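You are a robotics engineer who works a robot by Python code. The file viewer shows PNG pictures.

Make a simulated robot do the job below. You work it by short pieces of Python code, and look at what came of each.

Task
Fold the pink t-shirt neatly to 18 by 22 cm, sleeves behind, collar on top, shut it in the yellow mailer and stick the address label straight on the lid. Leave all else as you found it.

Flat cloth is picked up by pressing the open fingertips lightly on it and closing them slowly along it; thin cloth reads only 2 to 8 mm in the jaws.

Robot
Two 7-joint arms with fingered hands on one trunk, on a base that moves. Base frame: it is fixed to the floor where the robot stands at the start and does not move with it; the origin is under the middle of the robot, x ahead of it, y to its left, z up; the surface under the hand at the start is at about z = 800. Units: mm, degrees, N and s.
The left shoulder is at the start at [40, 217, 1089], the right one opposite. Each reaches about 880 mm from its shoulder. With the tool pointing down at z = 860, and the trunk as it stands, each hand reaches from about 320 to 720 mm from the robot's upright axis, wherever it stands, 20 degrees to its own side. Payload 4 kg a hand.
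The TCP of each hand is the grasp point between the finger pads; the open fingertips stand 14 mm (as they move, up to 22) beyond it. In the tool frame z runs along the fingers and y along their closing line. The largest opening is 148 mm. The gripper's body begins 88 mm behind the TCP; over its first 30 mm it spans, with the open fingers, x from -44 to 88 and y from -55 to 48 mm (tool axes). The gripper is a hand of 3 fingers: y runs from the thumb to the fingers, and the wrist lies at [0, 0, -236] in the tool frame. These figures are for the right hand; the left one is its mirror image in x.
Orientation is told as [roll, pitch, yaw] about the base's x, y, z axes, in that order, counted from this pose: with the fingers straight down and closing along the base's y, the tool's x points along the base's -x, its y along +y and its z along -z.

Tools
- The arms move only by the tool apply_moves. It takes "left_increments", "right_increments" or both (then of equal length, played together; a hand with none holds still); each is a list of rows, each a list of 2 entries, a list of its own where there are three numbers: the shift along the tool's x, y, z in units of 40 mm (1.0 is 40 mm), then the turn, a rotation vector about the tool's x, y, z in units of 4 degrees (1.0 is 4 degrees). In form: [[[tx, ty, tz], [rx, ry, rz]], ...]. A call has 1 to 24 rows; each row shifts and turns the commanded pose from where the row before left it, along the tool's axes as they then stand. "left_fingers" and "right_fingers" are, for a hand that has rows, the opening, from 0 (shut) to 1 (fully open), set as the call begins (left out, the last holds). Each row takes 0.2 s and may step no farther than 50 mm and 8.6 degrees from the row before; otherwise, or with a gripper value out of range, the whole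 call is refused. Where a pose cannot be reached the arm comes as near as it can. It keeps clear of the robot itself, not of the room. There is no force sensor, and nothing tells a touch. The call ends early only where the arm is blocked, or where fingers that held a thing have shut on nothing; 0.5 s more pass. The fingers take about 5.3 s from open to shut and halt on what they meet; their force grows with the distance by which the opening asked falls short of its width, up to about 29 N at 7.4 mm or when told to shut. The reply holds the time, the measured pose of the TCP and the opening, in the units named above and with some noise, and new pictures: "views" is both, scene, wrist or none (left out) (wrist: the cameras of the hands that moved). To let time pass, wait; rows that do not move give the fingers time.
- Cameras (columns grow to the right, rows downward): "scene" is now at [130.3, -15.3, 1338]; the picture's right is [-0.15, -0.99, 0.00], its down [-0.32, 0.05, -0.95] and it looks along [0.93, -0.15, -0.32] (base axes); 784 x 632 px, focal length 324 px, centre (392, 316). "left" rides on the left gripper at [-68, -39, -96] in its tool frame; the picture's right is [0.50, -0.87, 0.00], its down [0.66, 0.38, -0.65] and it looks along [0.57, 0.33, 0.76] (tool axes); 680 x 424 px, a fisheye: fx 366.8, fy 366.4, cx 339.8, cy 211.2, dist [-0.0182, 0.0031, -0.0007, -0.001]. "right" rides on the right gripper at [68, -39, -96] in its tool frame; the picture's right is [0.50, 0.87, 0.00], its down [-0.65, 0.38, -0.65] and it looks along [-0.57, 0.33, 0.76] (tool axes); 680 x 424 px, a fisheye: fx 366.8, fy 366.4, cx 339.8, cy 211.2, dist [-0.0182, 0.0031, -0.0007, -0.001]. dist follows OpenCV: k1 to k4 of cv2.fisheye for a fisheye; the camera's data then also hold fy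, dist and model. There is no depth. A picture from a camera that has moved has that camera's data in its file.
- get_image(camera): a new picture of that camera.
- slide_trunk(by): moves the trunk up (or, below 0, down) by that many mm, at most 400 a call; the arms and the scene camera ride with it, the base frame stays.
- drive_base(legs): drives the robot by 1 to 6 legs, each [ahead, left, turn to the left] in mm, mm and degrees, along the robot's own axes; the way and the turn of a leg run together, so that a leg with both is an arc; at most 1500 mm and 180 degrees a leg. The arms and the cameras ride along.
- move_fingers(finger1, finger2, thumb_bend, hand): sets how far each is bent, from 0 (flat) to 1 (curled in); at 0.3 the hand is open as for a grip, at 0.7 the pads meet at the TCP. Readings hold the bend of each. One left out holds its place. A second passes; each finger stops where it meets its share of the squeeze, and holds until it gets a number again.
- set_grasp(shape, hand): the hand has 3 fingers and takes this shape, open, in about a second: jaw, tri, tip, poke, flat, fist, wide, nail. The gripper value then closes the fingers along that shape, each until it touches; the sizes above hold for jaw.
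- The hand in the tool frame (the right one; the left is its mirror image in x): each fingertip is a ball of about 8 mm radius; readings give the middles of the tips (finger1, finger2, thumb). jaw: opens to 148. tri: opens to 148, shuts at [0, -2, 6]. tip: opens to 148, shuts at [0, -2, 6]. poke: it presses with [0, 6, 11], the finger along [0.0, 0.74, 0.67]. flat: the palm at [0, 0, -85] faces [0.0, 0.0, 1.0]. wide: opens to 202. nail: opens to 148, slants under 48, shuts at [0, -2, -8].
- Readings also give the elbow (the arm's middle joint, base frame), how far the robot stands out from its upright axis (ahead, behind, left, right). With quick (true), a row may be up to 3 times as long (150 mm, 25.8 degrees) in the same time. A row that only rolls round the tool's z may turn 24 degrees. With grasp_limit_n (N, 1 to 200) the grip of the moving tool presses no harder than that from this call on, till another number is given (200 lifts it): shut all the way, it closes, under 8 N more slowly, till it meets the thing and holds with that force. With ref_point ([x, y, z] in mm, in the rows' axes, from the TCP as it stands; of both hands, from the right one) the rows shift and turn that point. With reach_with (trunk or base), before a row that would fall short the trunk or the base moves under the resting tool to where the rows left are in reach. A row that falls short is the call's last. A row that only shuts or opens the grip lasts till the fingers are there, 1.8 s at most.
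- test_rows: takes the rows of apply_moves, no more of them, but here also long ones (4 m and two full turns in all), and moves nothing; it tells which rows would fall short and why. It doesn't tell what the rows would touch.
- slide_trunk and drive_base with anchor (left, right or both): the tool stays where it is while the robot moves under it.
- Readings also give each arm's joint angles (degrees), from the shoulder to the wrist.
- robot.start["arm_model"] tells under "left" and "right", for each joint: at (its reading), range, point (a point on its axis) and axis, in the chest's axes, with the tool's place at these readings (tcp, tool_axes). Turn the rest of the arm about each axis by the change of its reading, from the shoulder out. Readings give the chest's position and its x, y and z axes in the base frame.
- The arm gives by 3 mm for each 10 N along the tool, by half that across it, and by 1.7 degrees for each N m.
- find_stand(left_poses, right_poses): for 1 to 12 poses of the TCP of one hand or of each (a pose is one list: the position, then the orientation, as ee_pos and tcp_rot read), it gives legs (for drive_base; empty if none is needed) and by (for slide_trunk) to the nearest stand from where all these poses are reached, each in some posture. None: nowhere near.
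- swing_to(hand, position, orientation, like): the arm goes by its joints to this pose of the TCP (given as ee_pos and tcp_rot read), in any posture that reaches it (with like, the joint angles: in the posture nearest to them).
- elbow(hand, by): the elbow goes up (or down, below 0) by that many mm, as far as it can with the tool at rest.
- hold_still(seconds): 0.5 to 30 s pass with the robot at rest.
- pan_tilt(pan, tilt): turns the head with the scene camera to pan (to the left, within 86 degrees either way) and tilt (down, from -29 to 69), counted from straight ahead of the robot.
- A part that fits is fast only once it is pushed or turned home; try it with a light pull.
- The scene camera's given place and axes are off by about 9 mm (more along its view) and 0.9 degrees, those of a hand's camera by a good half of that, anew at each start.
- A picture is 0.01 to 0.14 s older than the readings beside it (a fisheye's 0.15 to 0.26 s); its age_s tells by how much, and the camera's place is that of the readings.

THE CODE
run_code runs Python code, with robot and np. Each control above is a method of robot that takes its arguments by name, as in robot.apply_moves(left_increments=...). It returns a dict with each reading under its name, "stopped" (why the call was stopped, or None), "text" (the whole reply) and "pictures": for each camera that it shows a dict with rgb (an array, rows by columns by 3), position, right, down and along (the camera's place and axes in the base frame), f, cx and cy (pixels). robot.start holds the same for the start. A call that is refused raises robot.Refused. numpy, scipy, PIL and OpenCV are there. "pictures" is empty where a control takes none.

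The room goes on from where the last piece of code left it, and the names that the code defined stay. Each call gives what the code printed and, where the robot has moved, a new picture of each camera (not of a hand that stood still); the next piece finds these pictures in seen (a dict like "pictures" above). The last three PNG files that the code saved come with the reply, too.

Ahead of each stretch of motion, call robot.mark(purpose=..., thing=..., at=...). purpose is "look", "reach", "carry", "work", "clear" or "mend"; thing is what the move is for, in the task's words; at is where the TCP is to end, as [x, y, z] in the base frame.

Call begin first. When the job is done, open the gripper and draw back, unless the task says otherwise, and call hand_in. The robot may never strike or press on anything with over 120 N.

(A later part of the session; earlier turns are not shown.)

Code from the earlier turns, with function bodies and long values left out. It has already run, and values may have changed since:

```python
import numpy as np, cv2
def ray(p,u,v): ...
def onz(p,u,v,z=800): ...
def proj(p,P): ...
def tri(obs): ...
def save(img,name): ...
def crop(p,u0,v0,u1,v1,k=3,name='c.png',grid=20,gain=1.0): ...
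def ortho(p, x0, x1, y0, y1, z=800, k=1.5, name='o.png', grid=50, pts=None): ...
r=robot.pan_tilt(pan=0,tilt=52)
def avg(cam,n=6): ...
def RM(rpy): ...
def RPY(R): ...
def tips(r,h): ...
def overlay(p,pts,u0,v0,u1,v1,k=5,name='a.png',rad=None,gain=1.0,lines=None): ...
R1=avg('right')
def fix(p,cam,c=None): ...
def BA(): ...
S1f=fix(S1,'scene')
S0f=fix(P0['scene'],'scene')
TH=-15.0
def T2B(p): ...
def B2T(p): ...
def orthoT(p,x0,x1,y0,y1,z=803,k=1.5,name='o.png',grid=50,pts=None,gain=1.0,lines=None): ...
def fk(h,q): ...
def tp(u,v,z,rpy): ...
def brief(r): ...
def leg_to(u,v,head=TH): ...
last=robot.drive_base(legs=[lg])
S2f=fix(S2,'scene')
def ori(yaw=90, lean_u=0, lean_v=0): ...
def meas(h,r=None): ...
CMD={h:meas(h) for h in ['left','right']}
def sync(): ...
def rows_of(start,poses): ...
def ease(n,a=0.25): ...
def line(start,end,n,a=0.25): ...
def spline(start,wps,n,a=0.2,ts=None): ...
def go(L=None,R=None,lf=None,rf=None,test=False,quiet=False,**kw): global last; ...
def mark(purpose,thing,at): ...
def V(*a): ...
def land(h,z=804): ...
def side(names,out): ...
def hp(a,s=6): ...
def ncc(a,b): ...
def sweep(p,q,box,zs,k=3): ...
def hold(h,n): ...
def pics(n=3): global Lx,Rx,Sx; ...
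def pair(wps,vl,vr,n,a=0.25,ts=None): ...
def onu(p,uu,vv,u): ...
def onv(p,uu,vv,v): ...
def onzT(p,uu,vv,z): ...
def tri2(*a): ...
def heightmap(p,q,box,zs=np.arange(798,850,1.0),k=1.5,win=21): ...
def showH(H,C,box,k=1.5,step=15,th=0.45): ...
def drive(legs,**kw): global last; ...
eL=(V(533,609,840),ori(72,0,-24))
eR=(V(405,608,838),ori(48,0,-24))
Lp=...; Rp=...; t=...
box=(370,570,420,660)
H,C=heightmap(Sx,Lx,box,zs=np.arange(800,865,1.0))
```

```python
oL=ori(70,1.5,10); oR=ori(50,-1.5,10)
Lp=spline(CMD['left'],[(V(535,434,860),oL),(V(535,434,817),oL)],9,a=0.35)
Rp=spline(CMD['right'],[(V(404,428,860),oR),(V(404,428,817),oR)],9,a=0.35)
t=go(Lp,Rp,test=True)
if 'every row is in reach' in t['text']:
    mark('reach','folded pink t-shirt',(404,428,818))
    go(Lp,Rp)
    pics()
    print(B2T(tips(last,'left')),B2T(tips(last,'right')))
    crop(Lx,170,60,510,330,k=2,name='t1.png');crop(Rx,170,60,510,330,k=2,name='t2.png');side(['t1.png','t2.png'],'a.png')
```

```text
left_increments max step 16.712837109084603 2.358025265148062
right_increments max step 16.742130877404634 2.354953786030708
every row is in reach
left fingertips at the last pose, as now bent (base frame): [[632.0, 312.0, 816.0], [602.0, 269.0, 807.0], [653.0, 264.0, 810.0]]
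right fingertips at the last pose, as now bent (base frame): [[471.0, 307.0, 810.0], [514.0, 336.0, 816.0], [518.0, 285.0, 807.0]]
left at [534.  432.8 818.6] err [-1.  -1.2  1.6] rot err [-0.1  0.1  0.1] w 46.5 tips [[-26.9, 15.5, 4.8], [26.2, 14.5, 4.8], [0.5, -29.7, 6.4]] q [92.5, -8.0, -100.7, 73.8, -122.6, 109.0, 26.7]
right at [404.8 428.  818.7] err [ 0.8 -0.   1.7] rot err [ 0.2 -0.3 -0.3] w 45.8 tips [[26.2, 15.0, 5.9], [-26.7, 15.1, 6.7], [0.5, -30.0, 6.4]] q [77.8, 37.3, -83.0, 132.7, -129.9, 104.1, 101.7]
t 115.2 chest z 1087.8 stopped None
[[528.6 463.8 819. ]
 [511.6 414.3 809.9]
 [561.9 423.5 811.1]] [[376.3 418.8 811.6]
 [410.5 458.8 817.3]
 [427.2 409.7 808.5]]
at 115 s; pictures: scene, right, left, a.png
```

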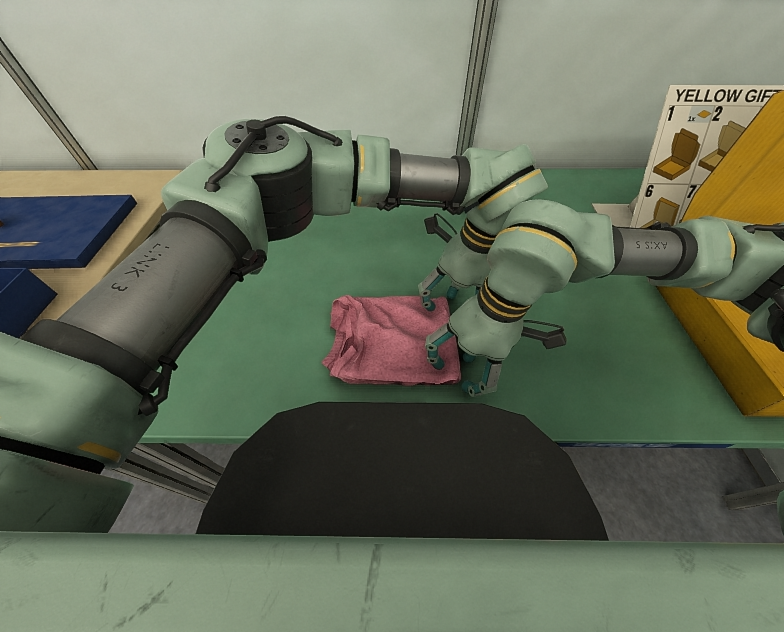

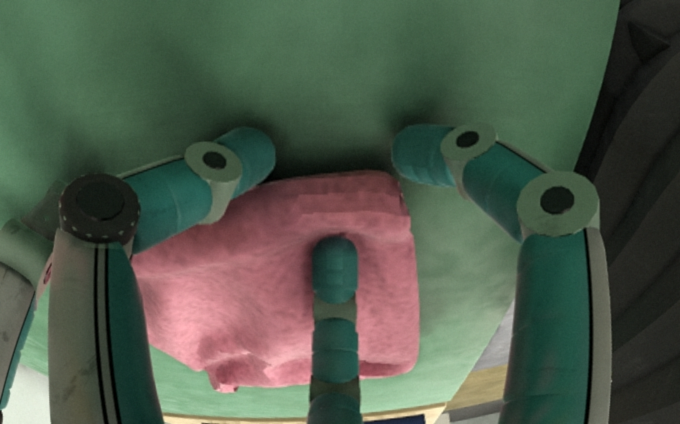

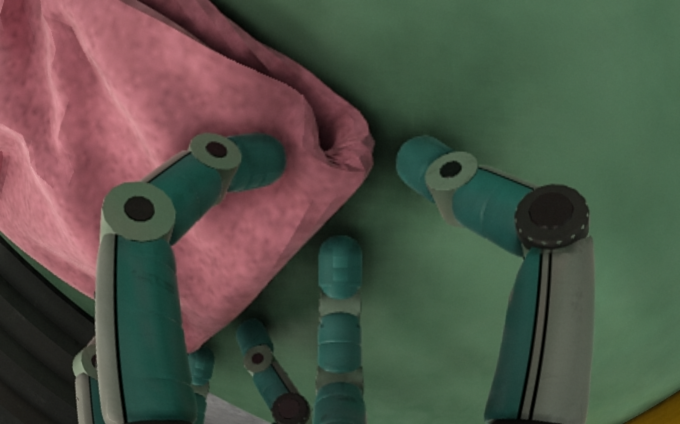

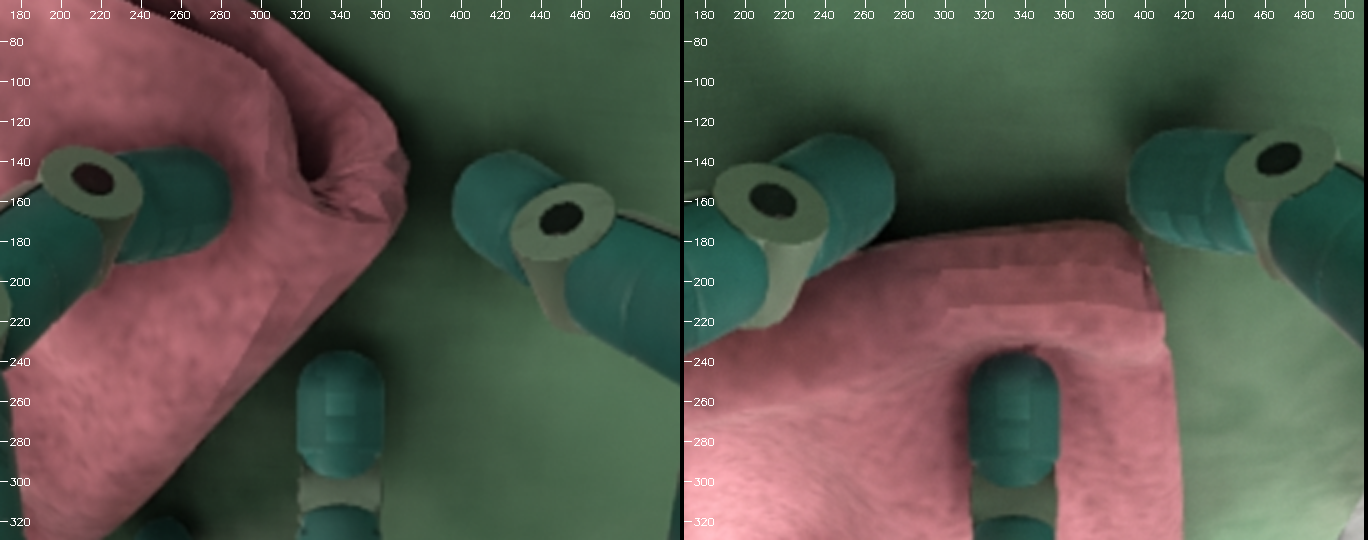

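```python
Lp=line(CMD['left'],(V(532,452,818),oL),8,a=0); Rp=line(CMD['right'],(V(407,446,818),oR),8,a=0)
mark('work','folded pink t-shirt',(407,446,820))
go(Lp+[Lp[-1]]*2,Rp+[Rp[-1]]*2,lf=0,rf=0)
pics(1)
crop(Lx,170,60,510,330,k=2,name='t1.png');crop(Rx,170,60,510,330,k=2,name='t2.png');side(['t1.png','t2.png'],'a.png')
Lp=spline(CMD['left'],[(V(532,454,845),oL),(V(532,465,895),ori(70,0,4))],7,a=0.3)
Rp=spline(CMD['right'],[(V(407,448,845),oR),(V(407,459,895),ori(50,0,4))],7,a=0.3)
mark('carry','folded pink t-shirt',(407,459,895))
go(Lp,Rp)
pics()
crop(Sx,300,250,520,410,k=5,name='b.png')
```

```text
left at [531.1 451.1 819.2] err [-0.9 -0.9  1.2] rot err [0.  0.1 0.1] w 6.1 tips [[-10.7, 7.5, 4.4], [8.0, 7.5, 4.7], [0.3, -6.0, 5.0]] q [92.7, -4.9, -100.7, 78.3, -122.8, 108.8, 28.2]
right at [407.3 446.3 819.2] err [0.3 0.3 1.2] rot err [ 0.2 -0.2 -0.4] w 6.3 tips [[7.1, 4.0, 5.9], [-12.7, 7.2, 5.5], [0.1, -9.8, 6.4]] q [77.8, 34.0, -83.0, 131.1, -130.4, 104.6, 103.2]
t 117.9 chest z 1087.8 stopped None
left at [531.3 465.1 894.9] err [-0.7  0.1 -0.1] rot err [ 0.  -0.1 -0.1] w 5.9 tips [[-10.7, 7.5, 4.4], [8.0, 7.5, 4.7], [0.2, -5.1, 5.0]] q [99.0, 1.6, -94.4, 84.0, -117.3, 110.6, 26.2]
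right at [406.8 458.9 894.5] err [-0.2 -0.1 -0.5] rot err [-0.1 -0.   0.1] w 6.1 tips [[7.1, 4.0, 5.9], [-12.7, 7.2, 5.5], [0.1, -9.8, 6.4]] q [89.8, 26.8, -80.3, 129.5, -123.2, 115.0, 104.5]
t 120.0 chest z 1087.7 stopped None
at 120 s; pictures: scene, right, left, a.png, b.png
```

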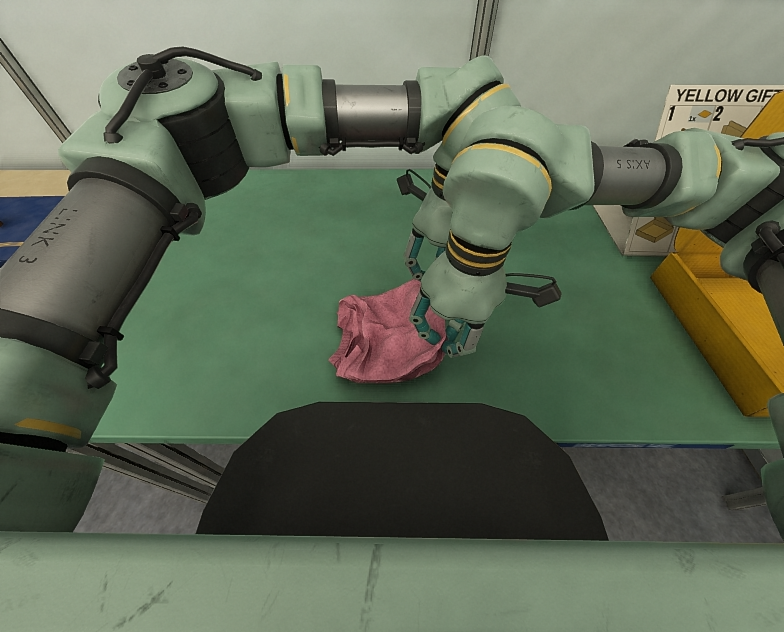

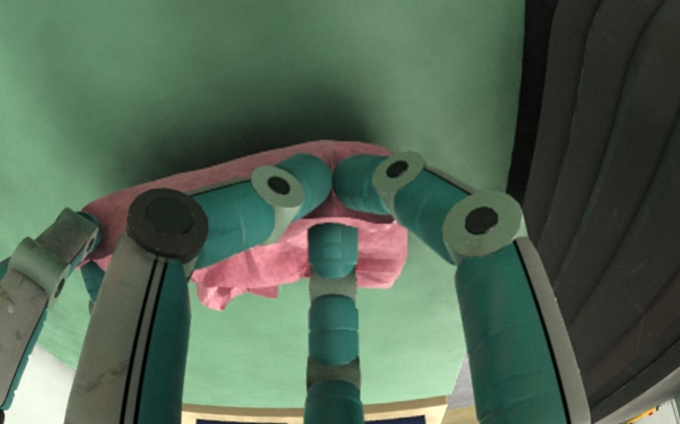

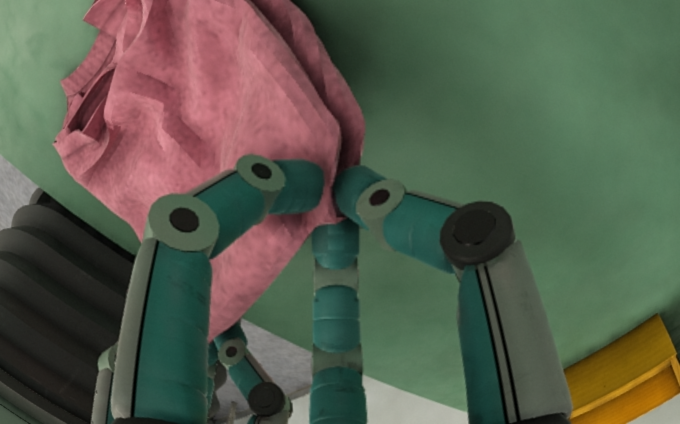

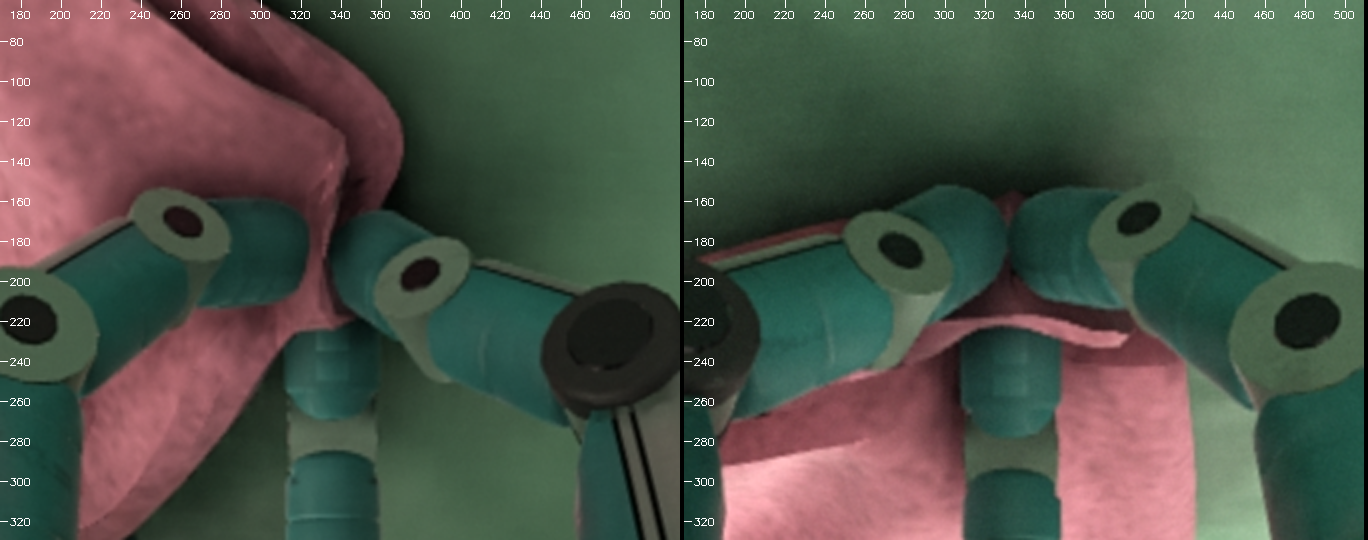

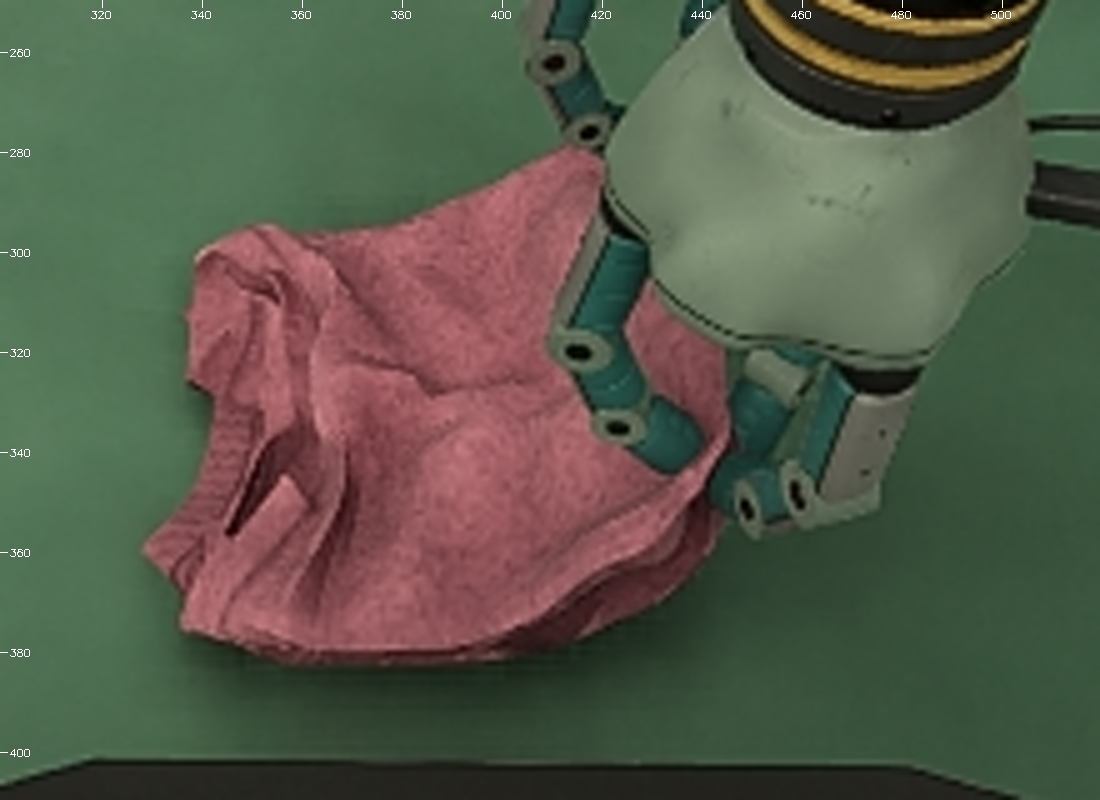

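```python
Lp=spline(CMD['left'],[(V(532,460,1000),ori(70,0,0)),(V(532,435,1115),ori(70,0,0))],13,a=0.25)
Rp=spline(CMD['right'],[(V(407,457,1000),ori(50,0,0)),(V(407,433,1115),ori(50,0,0))],13,a=0.25)
t=go(Lp,Rp,test=True)
if 'every row is in reach' in t['text']:
    mark('carry','folded pink t-shirt',(407,433,1115))
    go(Lp,Rp)
    pics()
    brief(last)
    crop(Sx,380,120,640,420,k=4,name='b.png')
```

```text
left_increments max step 22.262964162231114 0.7516349169025202
right_increments max step 22.269682561393793 0.7512890712538285
every row is in reach
left fingertips at the last pose, as now bent (base frame): [[626.0, 296.0, 1111.0], [616.0, 280.0, 1110.0], [630.0, 280.0, 1110.0]]
right fingertips at the last pose, as now bent (base frame): [[497.0, 313.0, 1109.0], [511.0, 326.0, 1110.0], [510.0, 306.0, 1109.0]]
left at [ 531.7  435.1 1115. ] err [-0.3  0.1  0. ] rot err [ 0.3  0.2 -0.1] w 5.9 tips [[-10.7, 7.5, 4.4], [8.0, 7.5, 4.7], [0.2, -5.1, 5.0]] q [122.2, -5.8, -91.3, 59.0, -105.9, 128.3, 1.9]
right at [ 407.2  433.  1114.3] err [ 0.2  0.  -0.7] rot err [-0.   0.1  0.1] w 6.1 tips [[7.1, 4.0, 5.9], [-11.7, 6.0, 4.7], [0.1, -9.8, 6.4]] q [119.2, 26.5, -74.5, 110.0, -103.9, 133.6, 82.4]
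t 123.1 chest z 1088.1 stopped None
left [ 531.7  435.1 1115. ] [0.3, -0.2, 54.9] w 5.9 q [122.2, -5.8, -91.3, 59.0, -105.9, 128.3, 1.9] elb [ 401.3  673.8 1280. ]
right [ 407.2  433.  1114.3] [0.1, 0.1, 35.1] w 6.1 q [119.2, 26.5, -74.5, 110.0, -103.9, 133.6, 82.4] elb [ 386.   170.7 1262. ]
robot [ 49.  527.4] -15.5 chest z 1088.1 t 123.1 stopped None
at 124 s; pictures: scene, right, left, b.png
```

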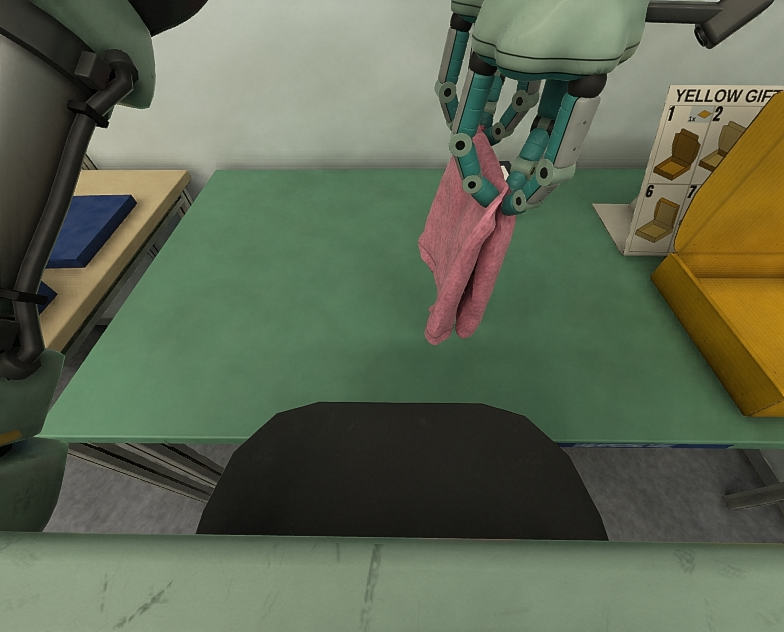

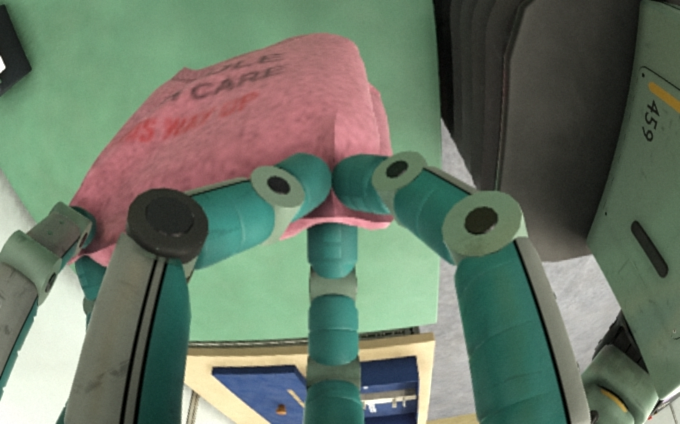

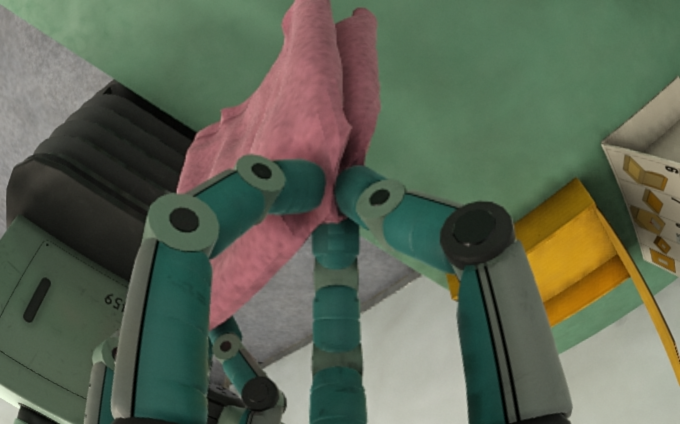

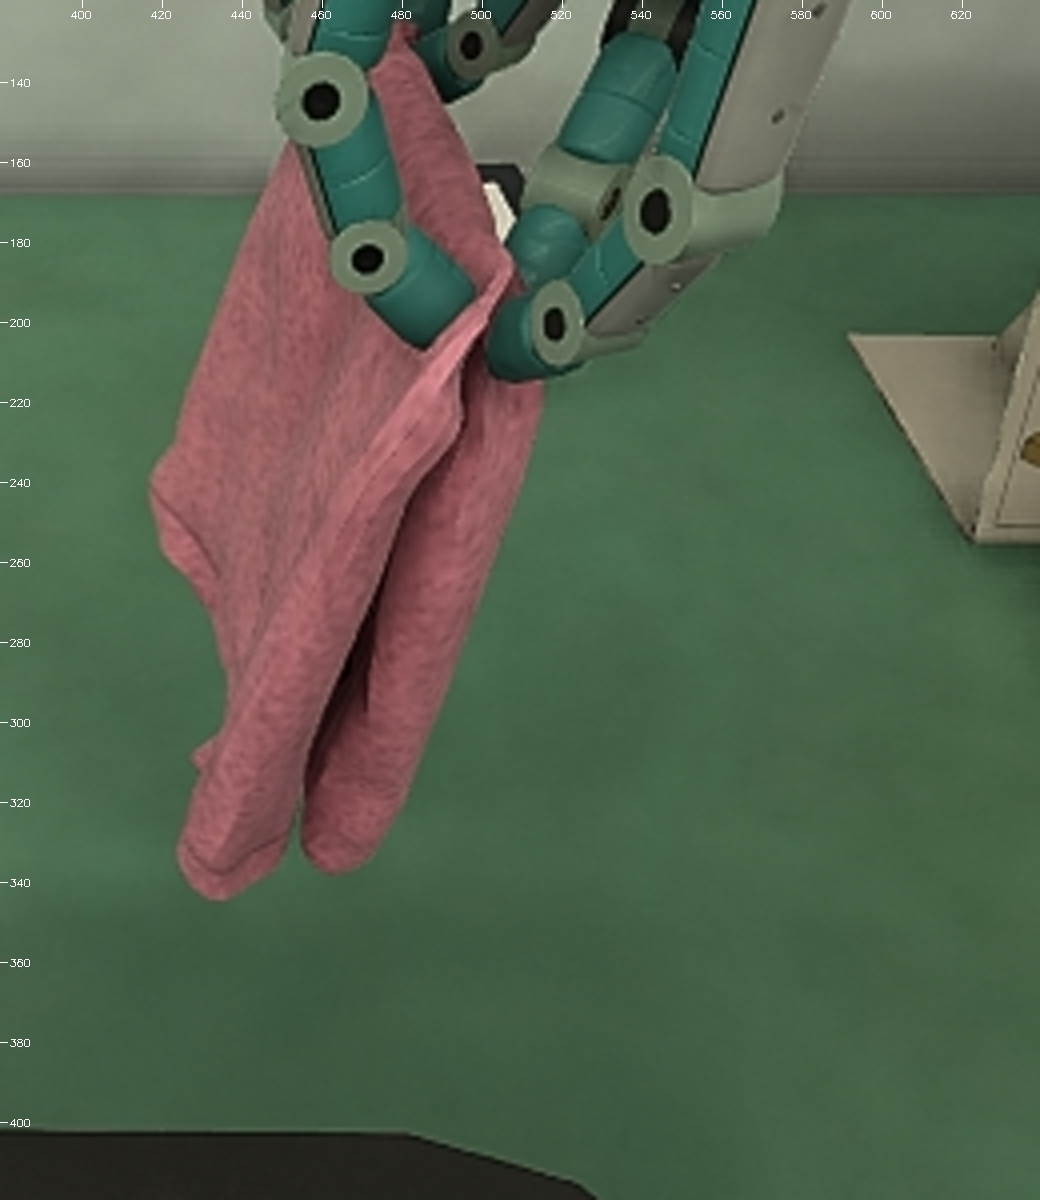

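```python
for uv in [(435,344),(425,333),(465,337),(478,322),(516,220)]: print(uv,onu(Sx,*uv,388))
print('far hem',onu(Sx,417,242,545))
print('collar tip far', tri([(Rx,181,69),(Lx,359,9)])[0] and 0 if False else B2T(tri([(Rx,181,69),(Lx,359,9)])[0]),tri([(Rx,181,69),(Lx,359,9)])[1])
# lid: crease corners seen from the first two stands
print('lid top right',onv(S1f,779,79,-267), 'S0',onv(S0f,623,336,-267))
print('lid top left',onv(S2f,768,76,10))
print('wing L corner', onv(S2f,712,94,70),onv(S2f,648,191,70))
crop(R1,0,0,340,424,k=2,name='a.png')
```

```text
(435, 344) [388.  476.8 910. ]
(425, 333) [388.  491.6 934.9]
(465, 337) [388.  440.3 926.4]
(478, 322) [388.  430.1 957.9]
(516, 220) [ 388.   426.3 1100.6]
far hem [545.  496.6 950.6]
collar tip far [562.1 437.6 869. ] [3.4, 3.4]
lid top right [ 627.3 -267.  1142.1] S0 [ 621.  -267.  1136.9]
lid top left [ 621.7   10.  1135.6]
wing L corner [ 613.1   70.  1120.2] [612.4  70.  992.5]
at 124 s; pictures: a.png
```

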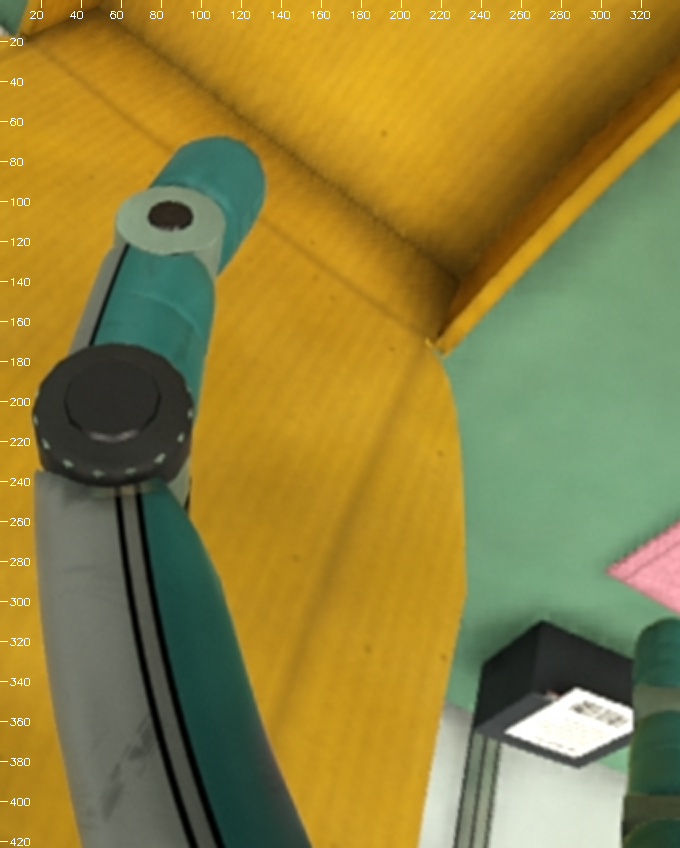

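```python
for u in (515,525,535,545): print(u,'R',onu(Rx,181,69,u),'L',onu(Lx,359,9,u))
crop(Rx,120,10,420,160,k=4,name='a.png'); crop(Lx,180,0,420,160,k=4,name='b.png')
# camera housing of the right hand in the tool frame, from the first head picture
tcp=np.array(r['right_ee_pos']); Rr=RM(r['right_tcp_rot'])
c0=tcp+Rr@np.array([68,-39,-96]); print('optical centre px',proj(S1f,c0))
d=np.linalg.norm(c0-S1f['position'])
for uv in [(635,95),(620,85),(588,118),(602,132),(635,116),(628,72)]:
    P=S1f['position']+ray(S1f,*uv)*(d-12); print(uv,Rr.T@(P-tcp))
```

```text
515 R [515.  413.7 965.6] L [515.  376.9 412.3]
525 R [525.  418.  945.9] L [525.  390.9 512.8]
535 R [535.  422.3 926.2] L [535.  404.9 613.4]
545 R [545.  426.6 906.5] L [545.  419.  713.9]
optical centre px [[587.4 131.5]]
(635, 95) [  80.8  -53.8 -124.7]
(620, 85) [  74.   -44.3 -128.6]
(588, 118) [  74.   -31.9 -107.8]
(602, 132) [  82.2  -42.3 -101.4]
(635, 116) [  86.8  -57.4 -113.7]
(628, 72) [  73.   -46.2 -135.8]
at 124 s; pictures: a.png, b.png
```

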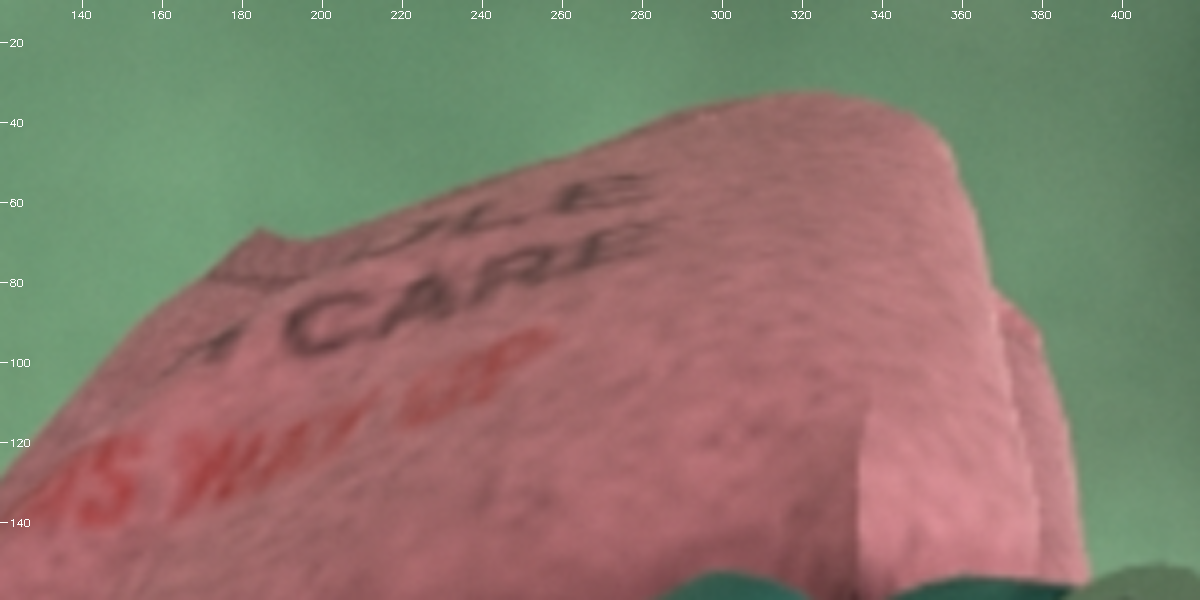

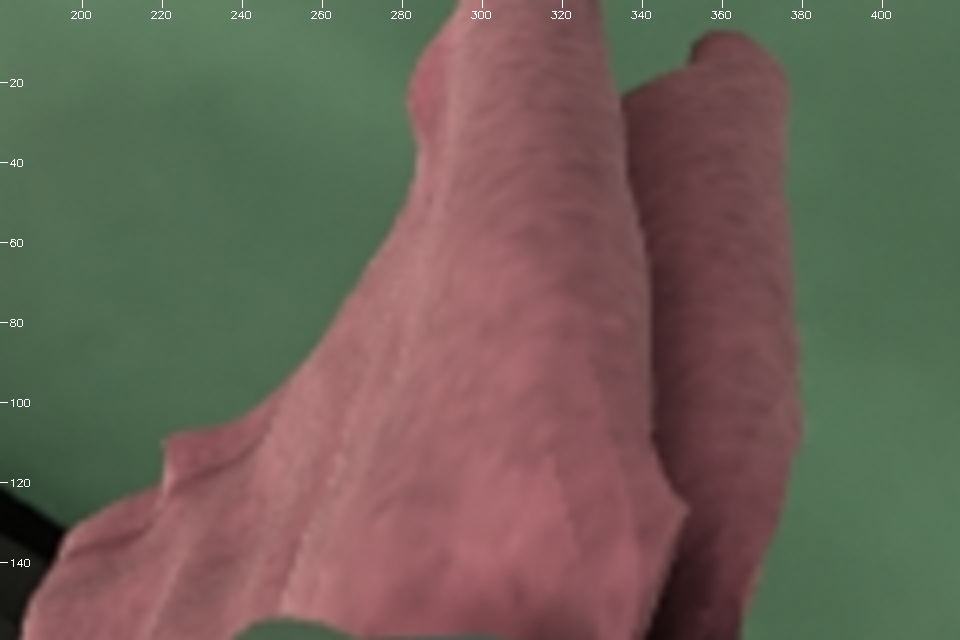

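```python
def pose_rob():
    c=B2T(last['chest position']); ax=np.array(last['chest axes'][0]); return c,np.degrees(np.arctan2(ax[1],ax[0]))
print(pose_rob(), 'leg foot',onzT(Sx,728,503,0))
def leg_rel(du,dv,head=TH):
    c,a=pose_rob(); D=T2B([du,dv,0])[:2]; th=np.radians(head-a); m=np.radians(a)+th/2
    d=np.array([[np.cos(m),np.sin(m)],[-np.sin(m),np.cos(m)]])@D/np.sinc(th/2/np.pi)
    return [float(d[0]),float(d[1]),float(head-a)]
Lp=line(CMD['left'],(V(525,420,1115),ori(76)),3,a=0.4); Rp=line(CMD['right'],(V(401,418,1115),ori(52)),3,a=0.4)
mark('carry','folded pink t-shirt',(398,-325,1115))
go(Lp,Rp)
lg=leg_rel(-3,-743); print(lg)
drive([lg]); sync(); print(pose_rob())
pics()
orthoT(Sx,300,700,-420,80,z=866,k=2,name='a.png',grid=20)
```

```text
(array([  60.1,  524.5, 1088.1]), np.float64(-15.260646612793405)) leg foot [ 347.  -596.1    0. ]
left at [ 524.5  419.4 1115.3] err [-0.5 -0.6  0.3] rot err [-0.   0.2 -0.1] w 5.9 tips [[-10.7, 7.5, 4.4], [8.0, 7.5, 4.7], [0.2, -5.1, 5.0]] q [122.1, -7.7, -90.3, 57.8, -106.1, 128.4, 8.9]
right at [ 401.   418.3 1114.5] err [-0.   0.3 -0.5] rot err [ 0.1  0.2 -0.1] w 6.1 tips [[7.1, 4.0, 5.9], [-11.7, 6.0, 4.7], [0.1, -9.8, 6.4]] q [119.5, 28.9, -74.2, 112.0, -103.1, 133.9, 80.3]
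t 125.0 chest z 1088.1 stopped None
[-1.3099887303160267, -743.0055423657581, 0.26064661279340484]
left [ 525.  -313.7 1115.2] [0.2, 0.2, 61.5] w 5.9 q [122.1, -7.5, -90.3, 57.9, -106.1, 128.3, 9.0] elb [ 397.6  -73.6 1279. ]
right [ 401.2 -316.2 1114.7] [0.2, 0.1, 37.5] w 6.1 q [119.5, 28.8, -74.2, 112.0, -103.0, 133.9, 80.3] elb [ 383.1 -579.6 1261. ]
robot [  52.8 -215.1] -15.0 chest z 1088.1 t 129.6 stopped None
left cmd-meas [ 4.7 -4.6 -0.2]
right cmd-meas [ 4.5 -5.2  0.3]
(array([  59.3, -214. , 1088.1]), np.float64(-14.708858098539316))
at 131 s; pictures: scene, right, left, a.png
```

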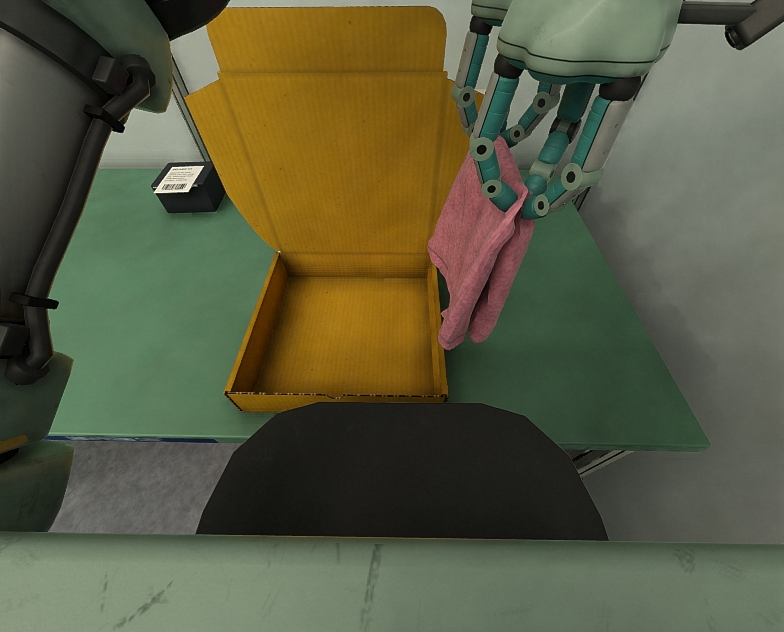

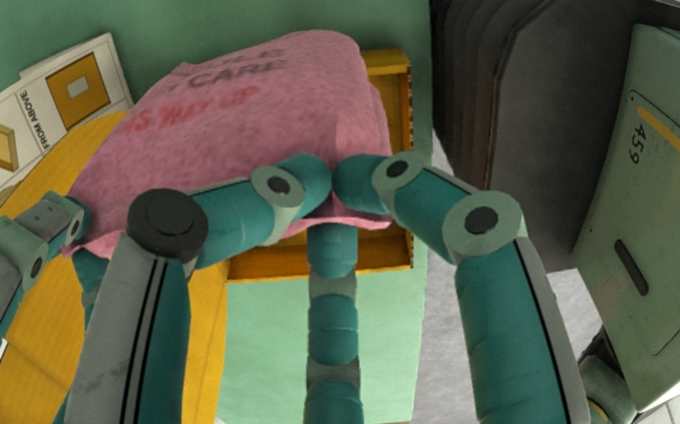

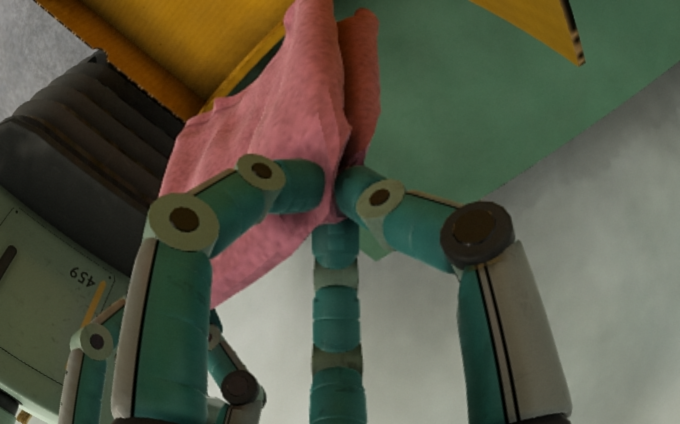

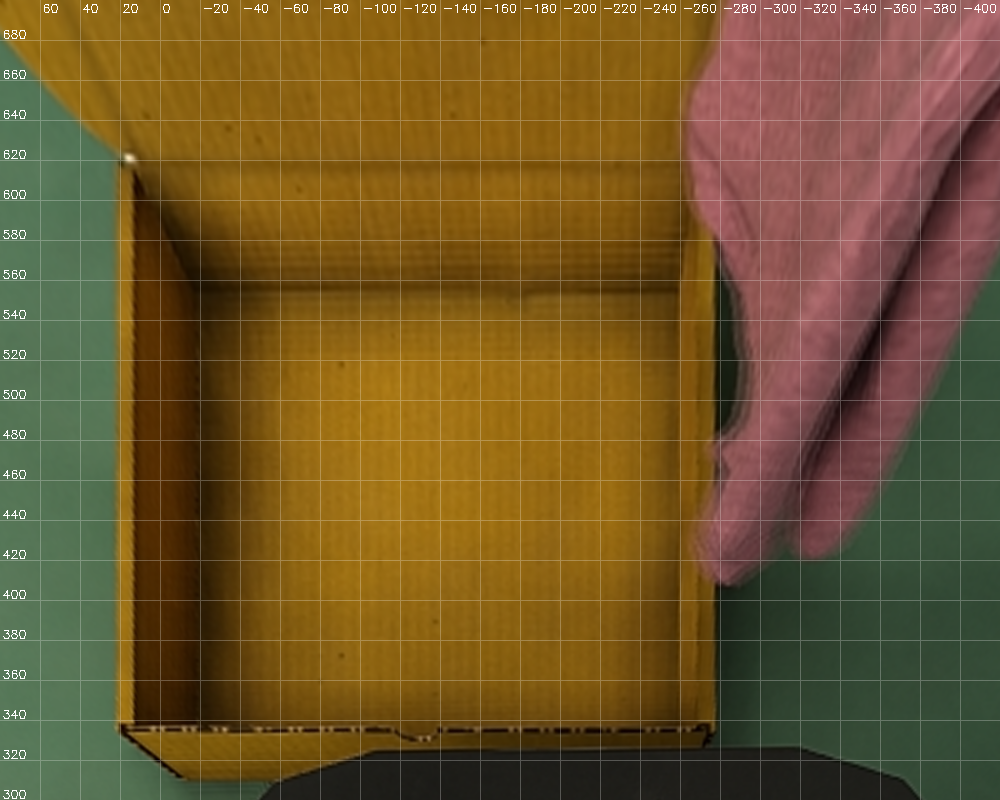

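```python
X,e=tri([(Lx,583,65),(Sx,484,92)]); print('wing R top corner',B2T(X),e)
X,e=tri([(Sx,186,96),(S2f,712,94)]); print('wing L top corner',B2T(X),e)
X,e=tri([(Sx,219,72),(S2f,768,76)]); print('lid top L',B2T(X),e)
X,e=tri([(Sx,448,72),(S1f,780,79)]); print('lid top R',B2T(X),e)
print('left cam',B2T(Lx['position']))
print('flap top', onu(Sx,240,8,615),onu(Sx,425,7,615),onu(Sx,208,28,615),onu(Sx,446,25,615))
crop(Sx,170,0,500,280,k=4,name='a.png',gain=1.3)
c=crop(Rx,0,20,150,200,k=6,name='b.png',grid=0); save(np.rot90(c,-1).copy(),'b.png')
```

```text
wing R top corner [ 614.8 -314.5 1124.5] [1.4, 1.4]
wing L top corner [ 622.9   61.9 1117.9] [0.8, 0.8]
lid top L [ 623.6    9.2 1139.3] [4.0, 4.0]
lid top R [ 627.6 -268.3 1141.4] [0.7, 0.7]
left cam [ 581.4 -254.1 1211.6]
flap top [ 615.   -41.9 1201. ] [ 615.  -236.2 1200.1] [ 615.    -0.6 1185.3] [ 615.  -259.7 1185.8]
at 131 s; pictures: a.png, b.png
```

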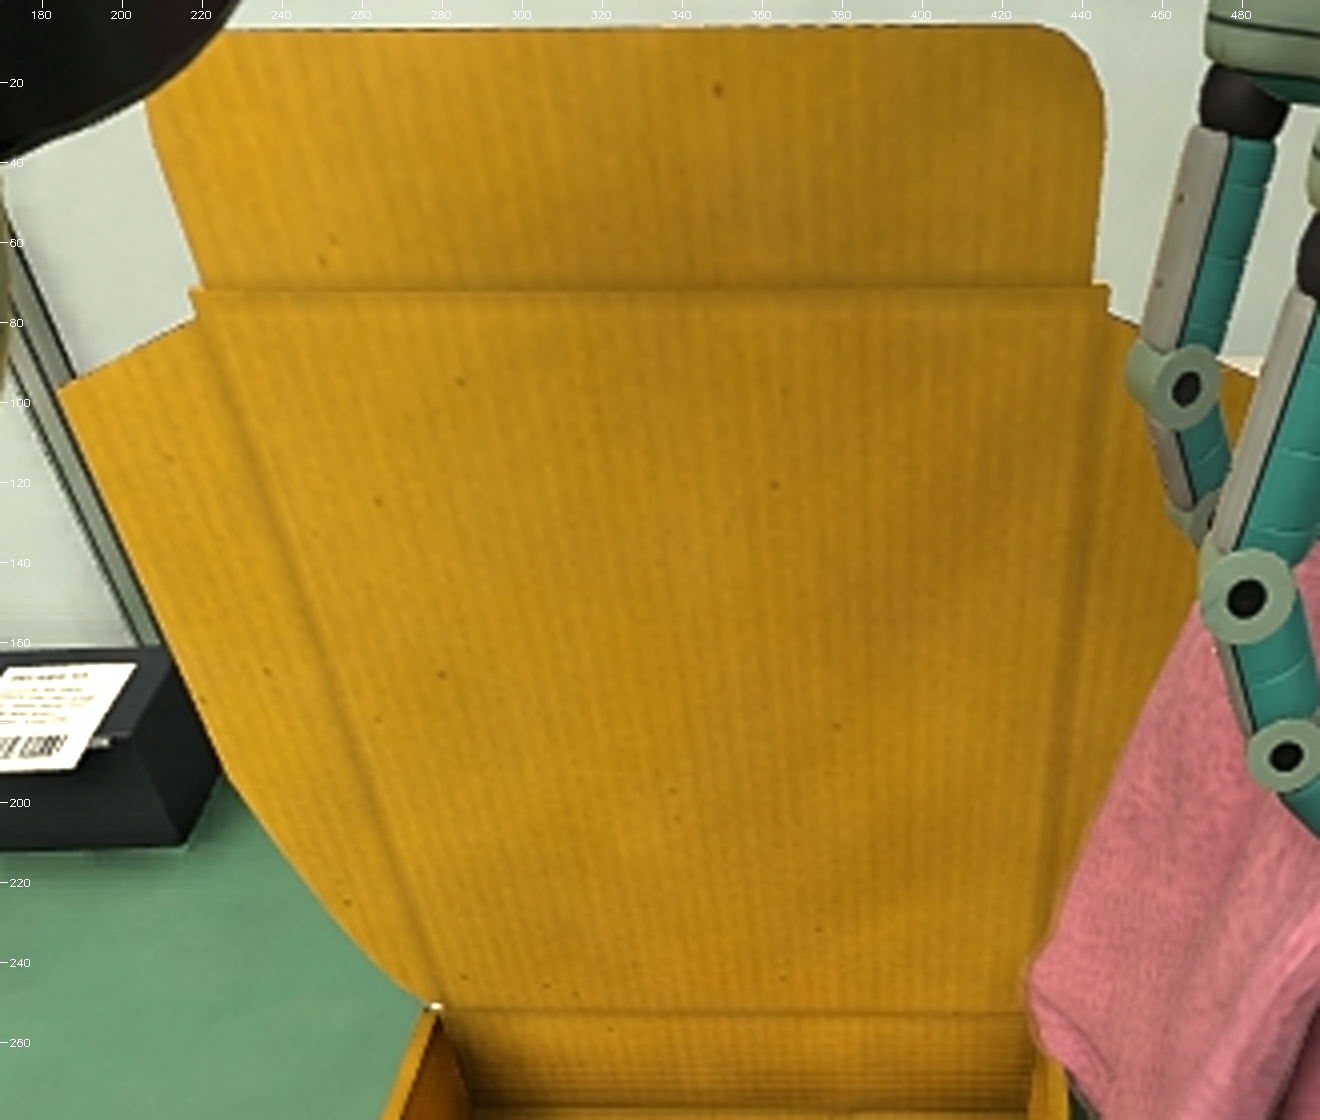

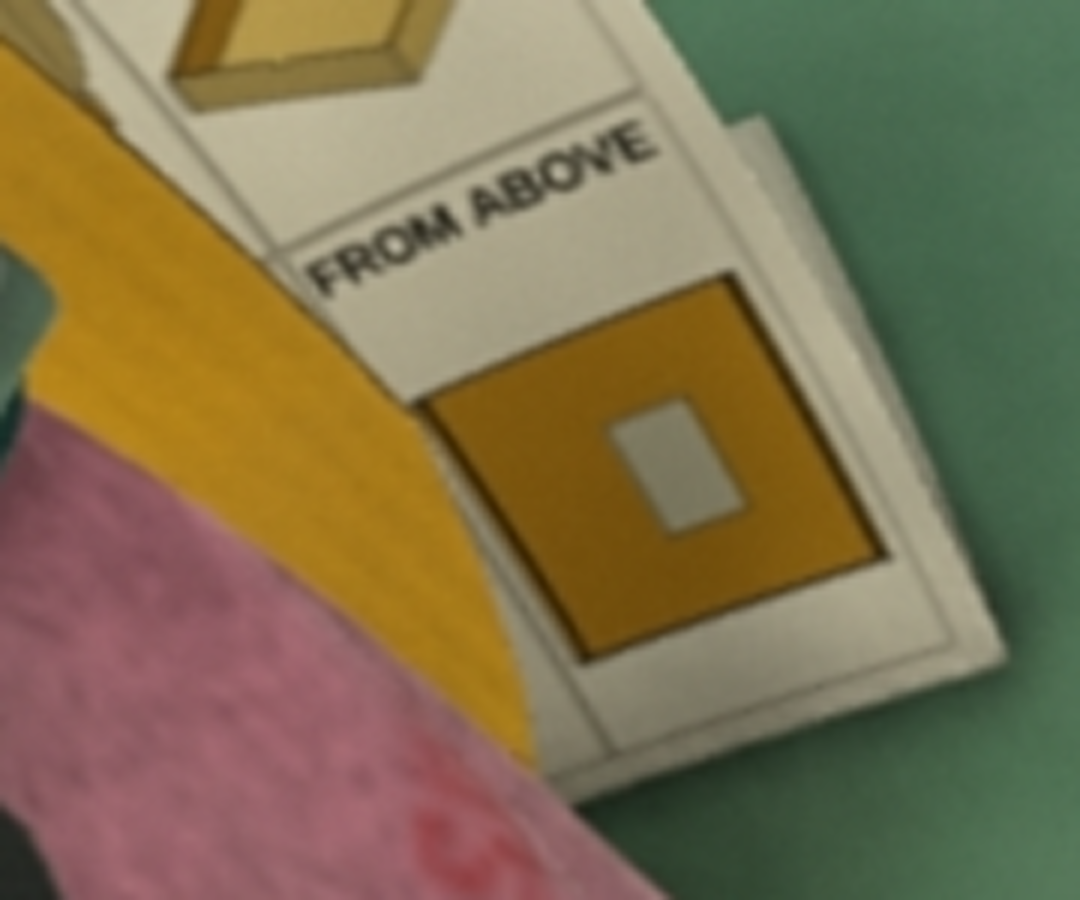

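```python
Lp=spline(CMD['left'],[(V(524,-346,1085),ori(76)),(V(524,-346,1030),ori(76,0,-2)),(V(524,-295,1003),ori(76,0,-10)),(V(524,-238,968),ori(76,0,-20))],15,a=0.2)
Rp=spline(CMD['right'],[(V(400,-348,1085),ori(52)),(V(400,-348,1030),ori(52,0,-2)),(V(400,-297,1003),ori(52,0,-10)),(V(400,-240,968),ori(52,0,-20))],15,a=0.2)
t=go(Lp,Rp,test=True)
if 'every row is in reach' in t['text']:
    mark('carry','folded pink t-shirt',(400,-240,968))
    go(Lp,Rp)
    pics()
    crop(Sx,200,180,560,430,k=3,name='a.png',gain=1.2)
```

```text
left_increments max step 22.625475667480487 2.284557741747579
right_increments max step 22.507614743002023 2.27820519911151
every row is in reach
left fingertips at the last pose, as now bent (base frame): [[442.0, -355.0, 960.0], [434.0, -371.0, 965.0], [448.0, -370.0, 964.0]]
right fingertips at the last pose, as now bent (base frame): [[315.0, -339.0, 963.0], [329.0, -327.0, 959.0], [329.0, -345.0, 964.0]]
left at [ 523.5 -239.1  967.5] err [-0.5 -1.1 -0.5] rot err [ 0.2 -0.1 -0.1] w 5.9 tips [[-10.7, 7.5, 4.4], [8.0, 7.5, 4.7], [0.2, -5.1, 5.0]] q [94.5, 19.8, -76.8, 99.5, -111.8, 101.3, 35.3]
right at [ 399.6 -241.6  967.4] err [-0.4 -1.6 -0.6] rot err [-0.1 -0.2 -0.1] w 6.3 tips [[7.1, 4.0, 5.9], [-12.4, 5.1, 3.7], [0.1, -9.8, 6.4]] q [108.9, 5.9, -89.9, 112.4, -114.6, 131.4, 96.7]
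t 135.5 chest z 1087.9 stopped None
at 136 s; pictures: scene, right, left, a.png
```

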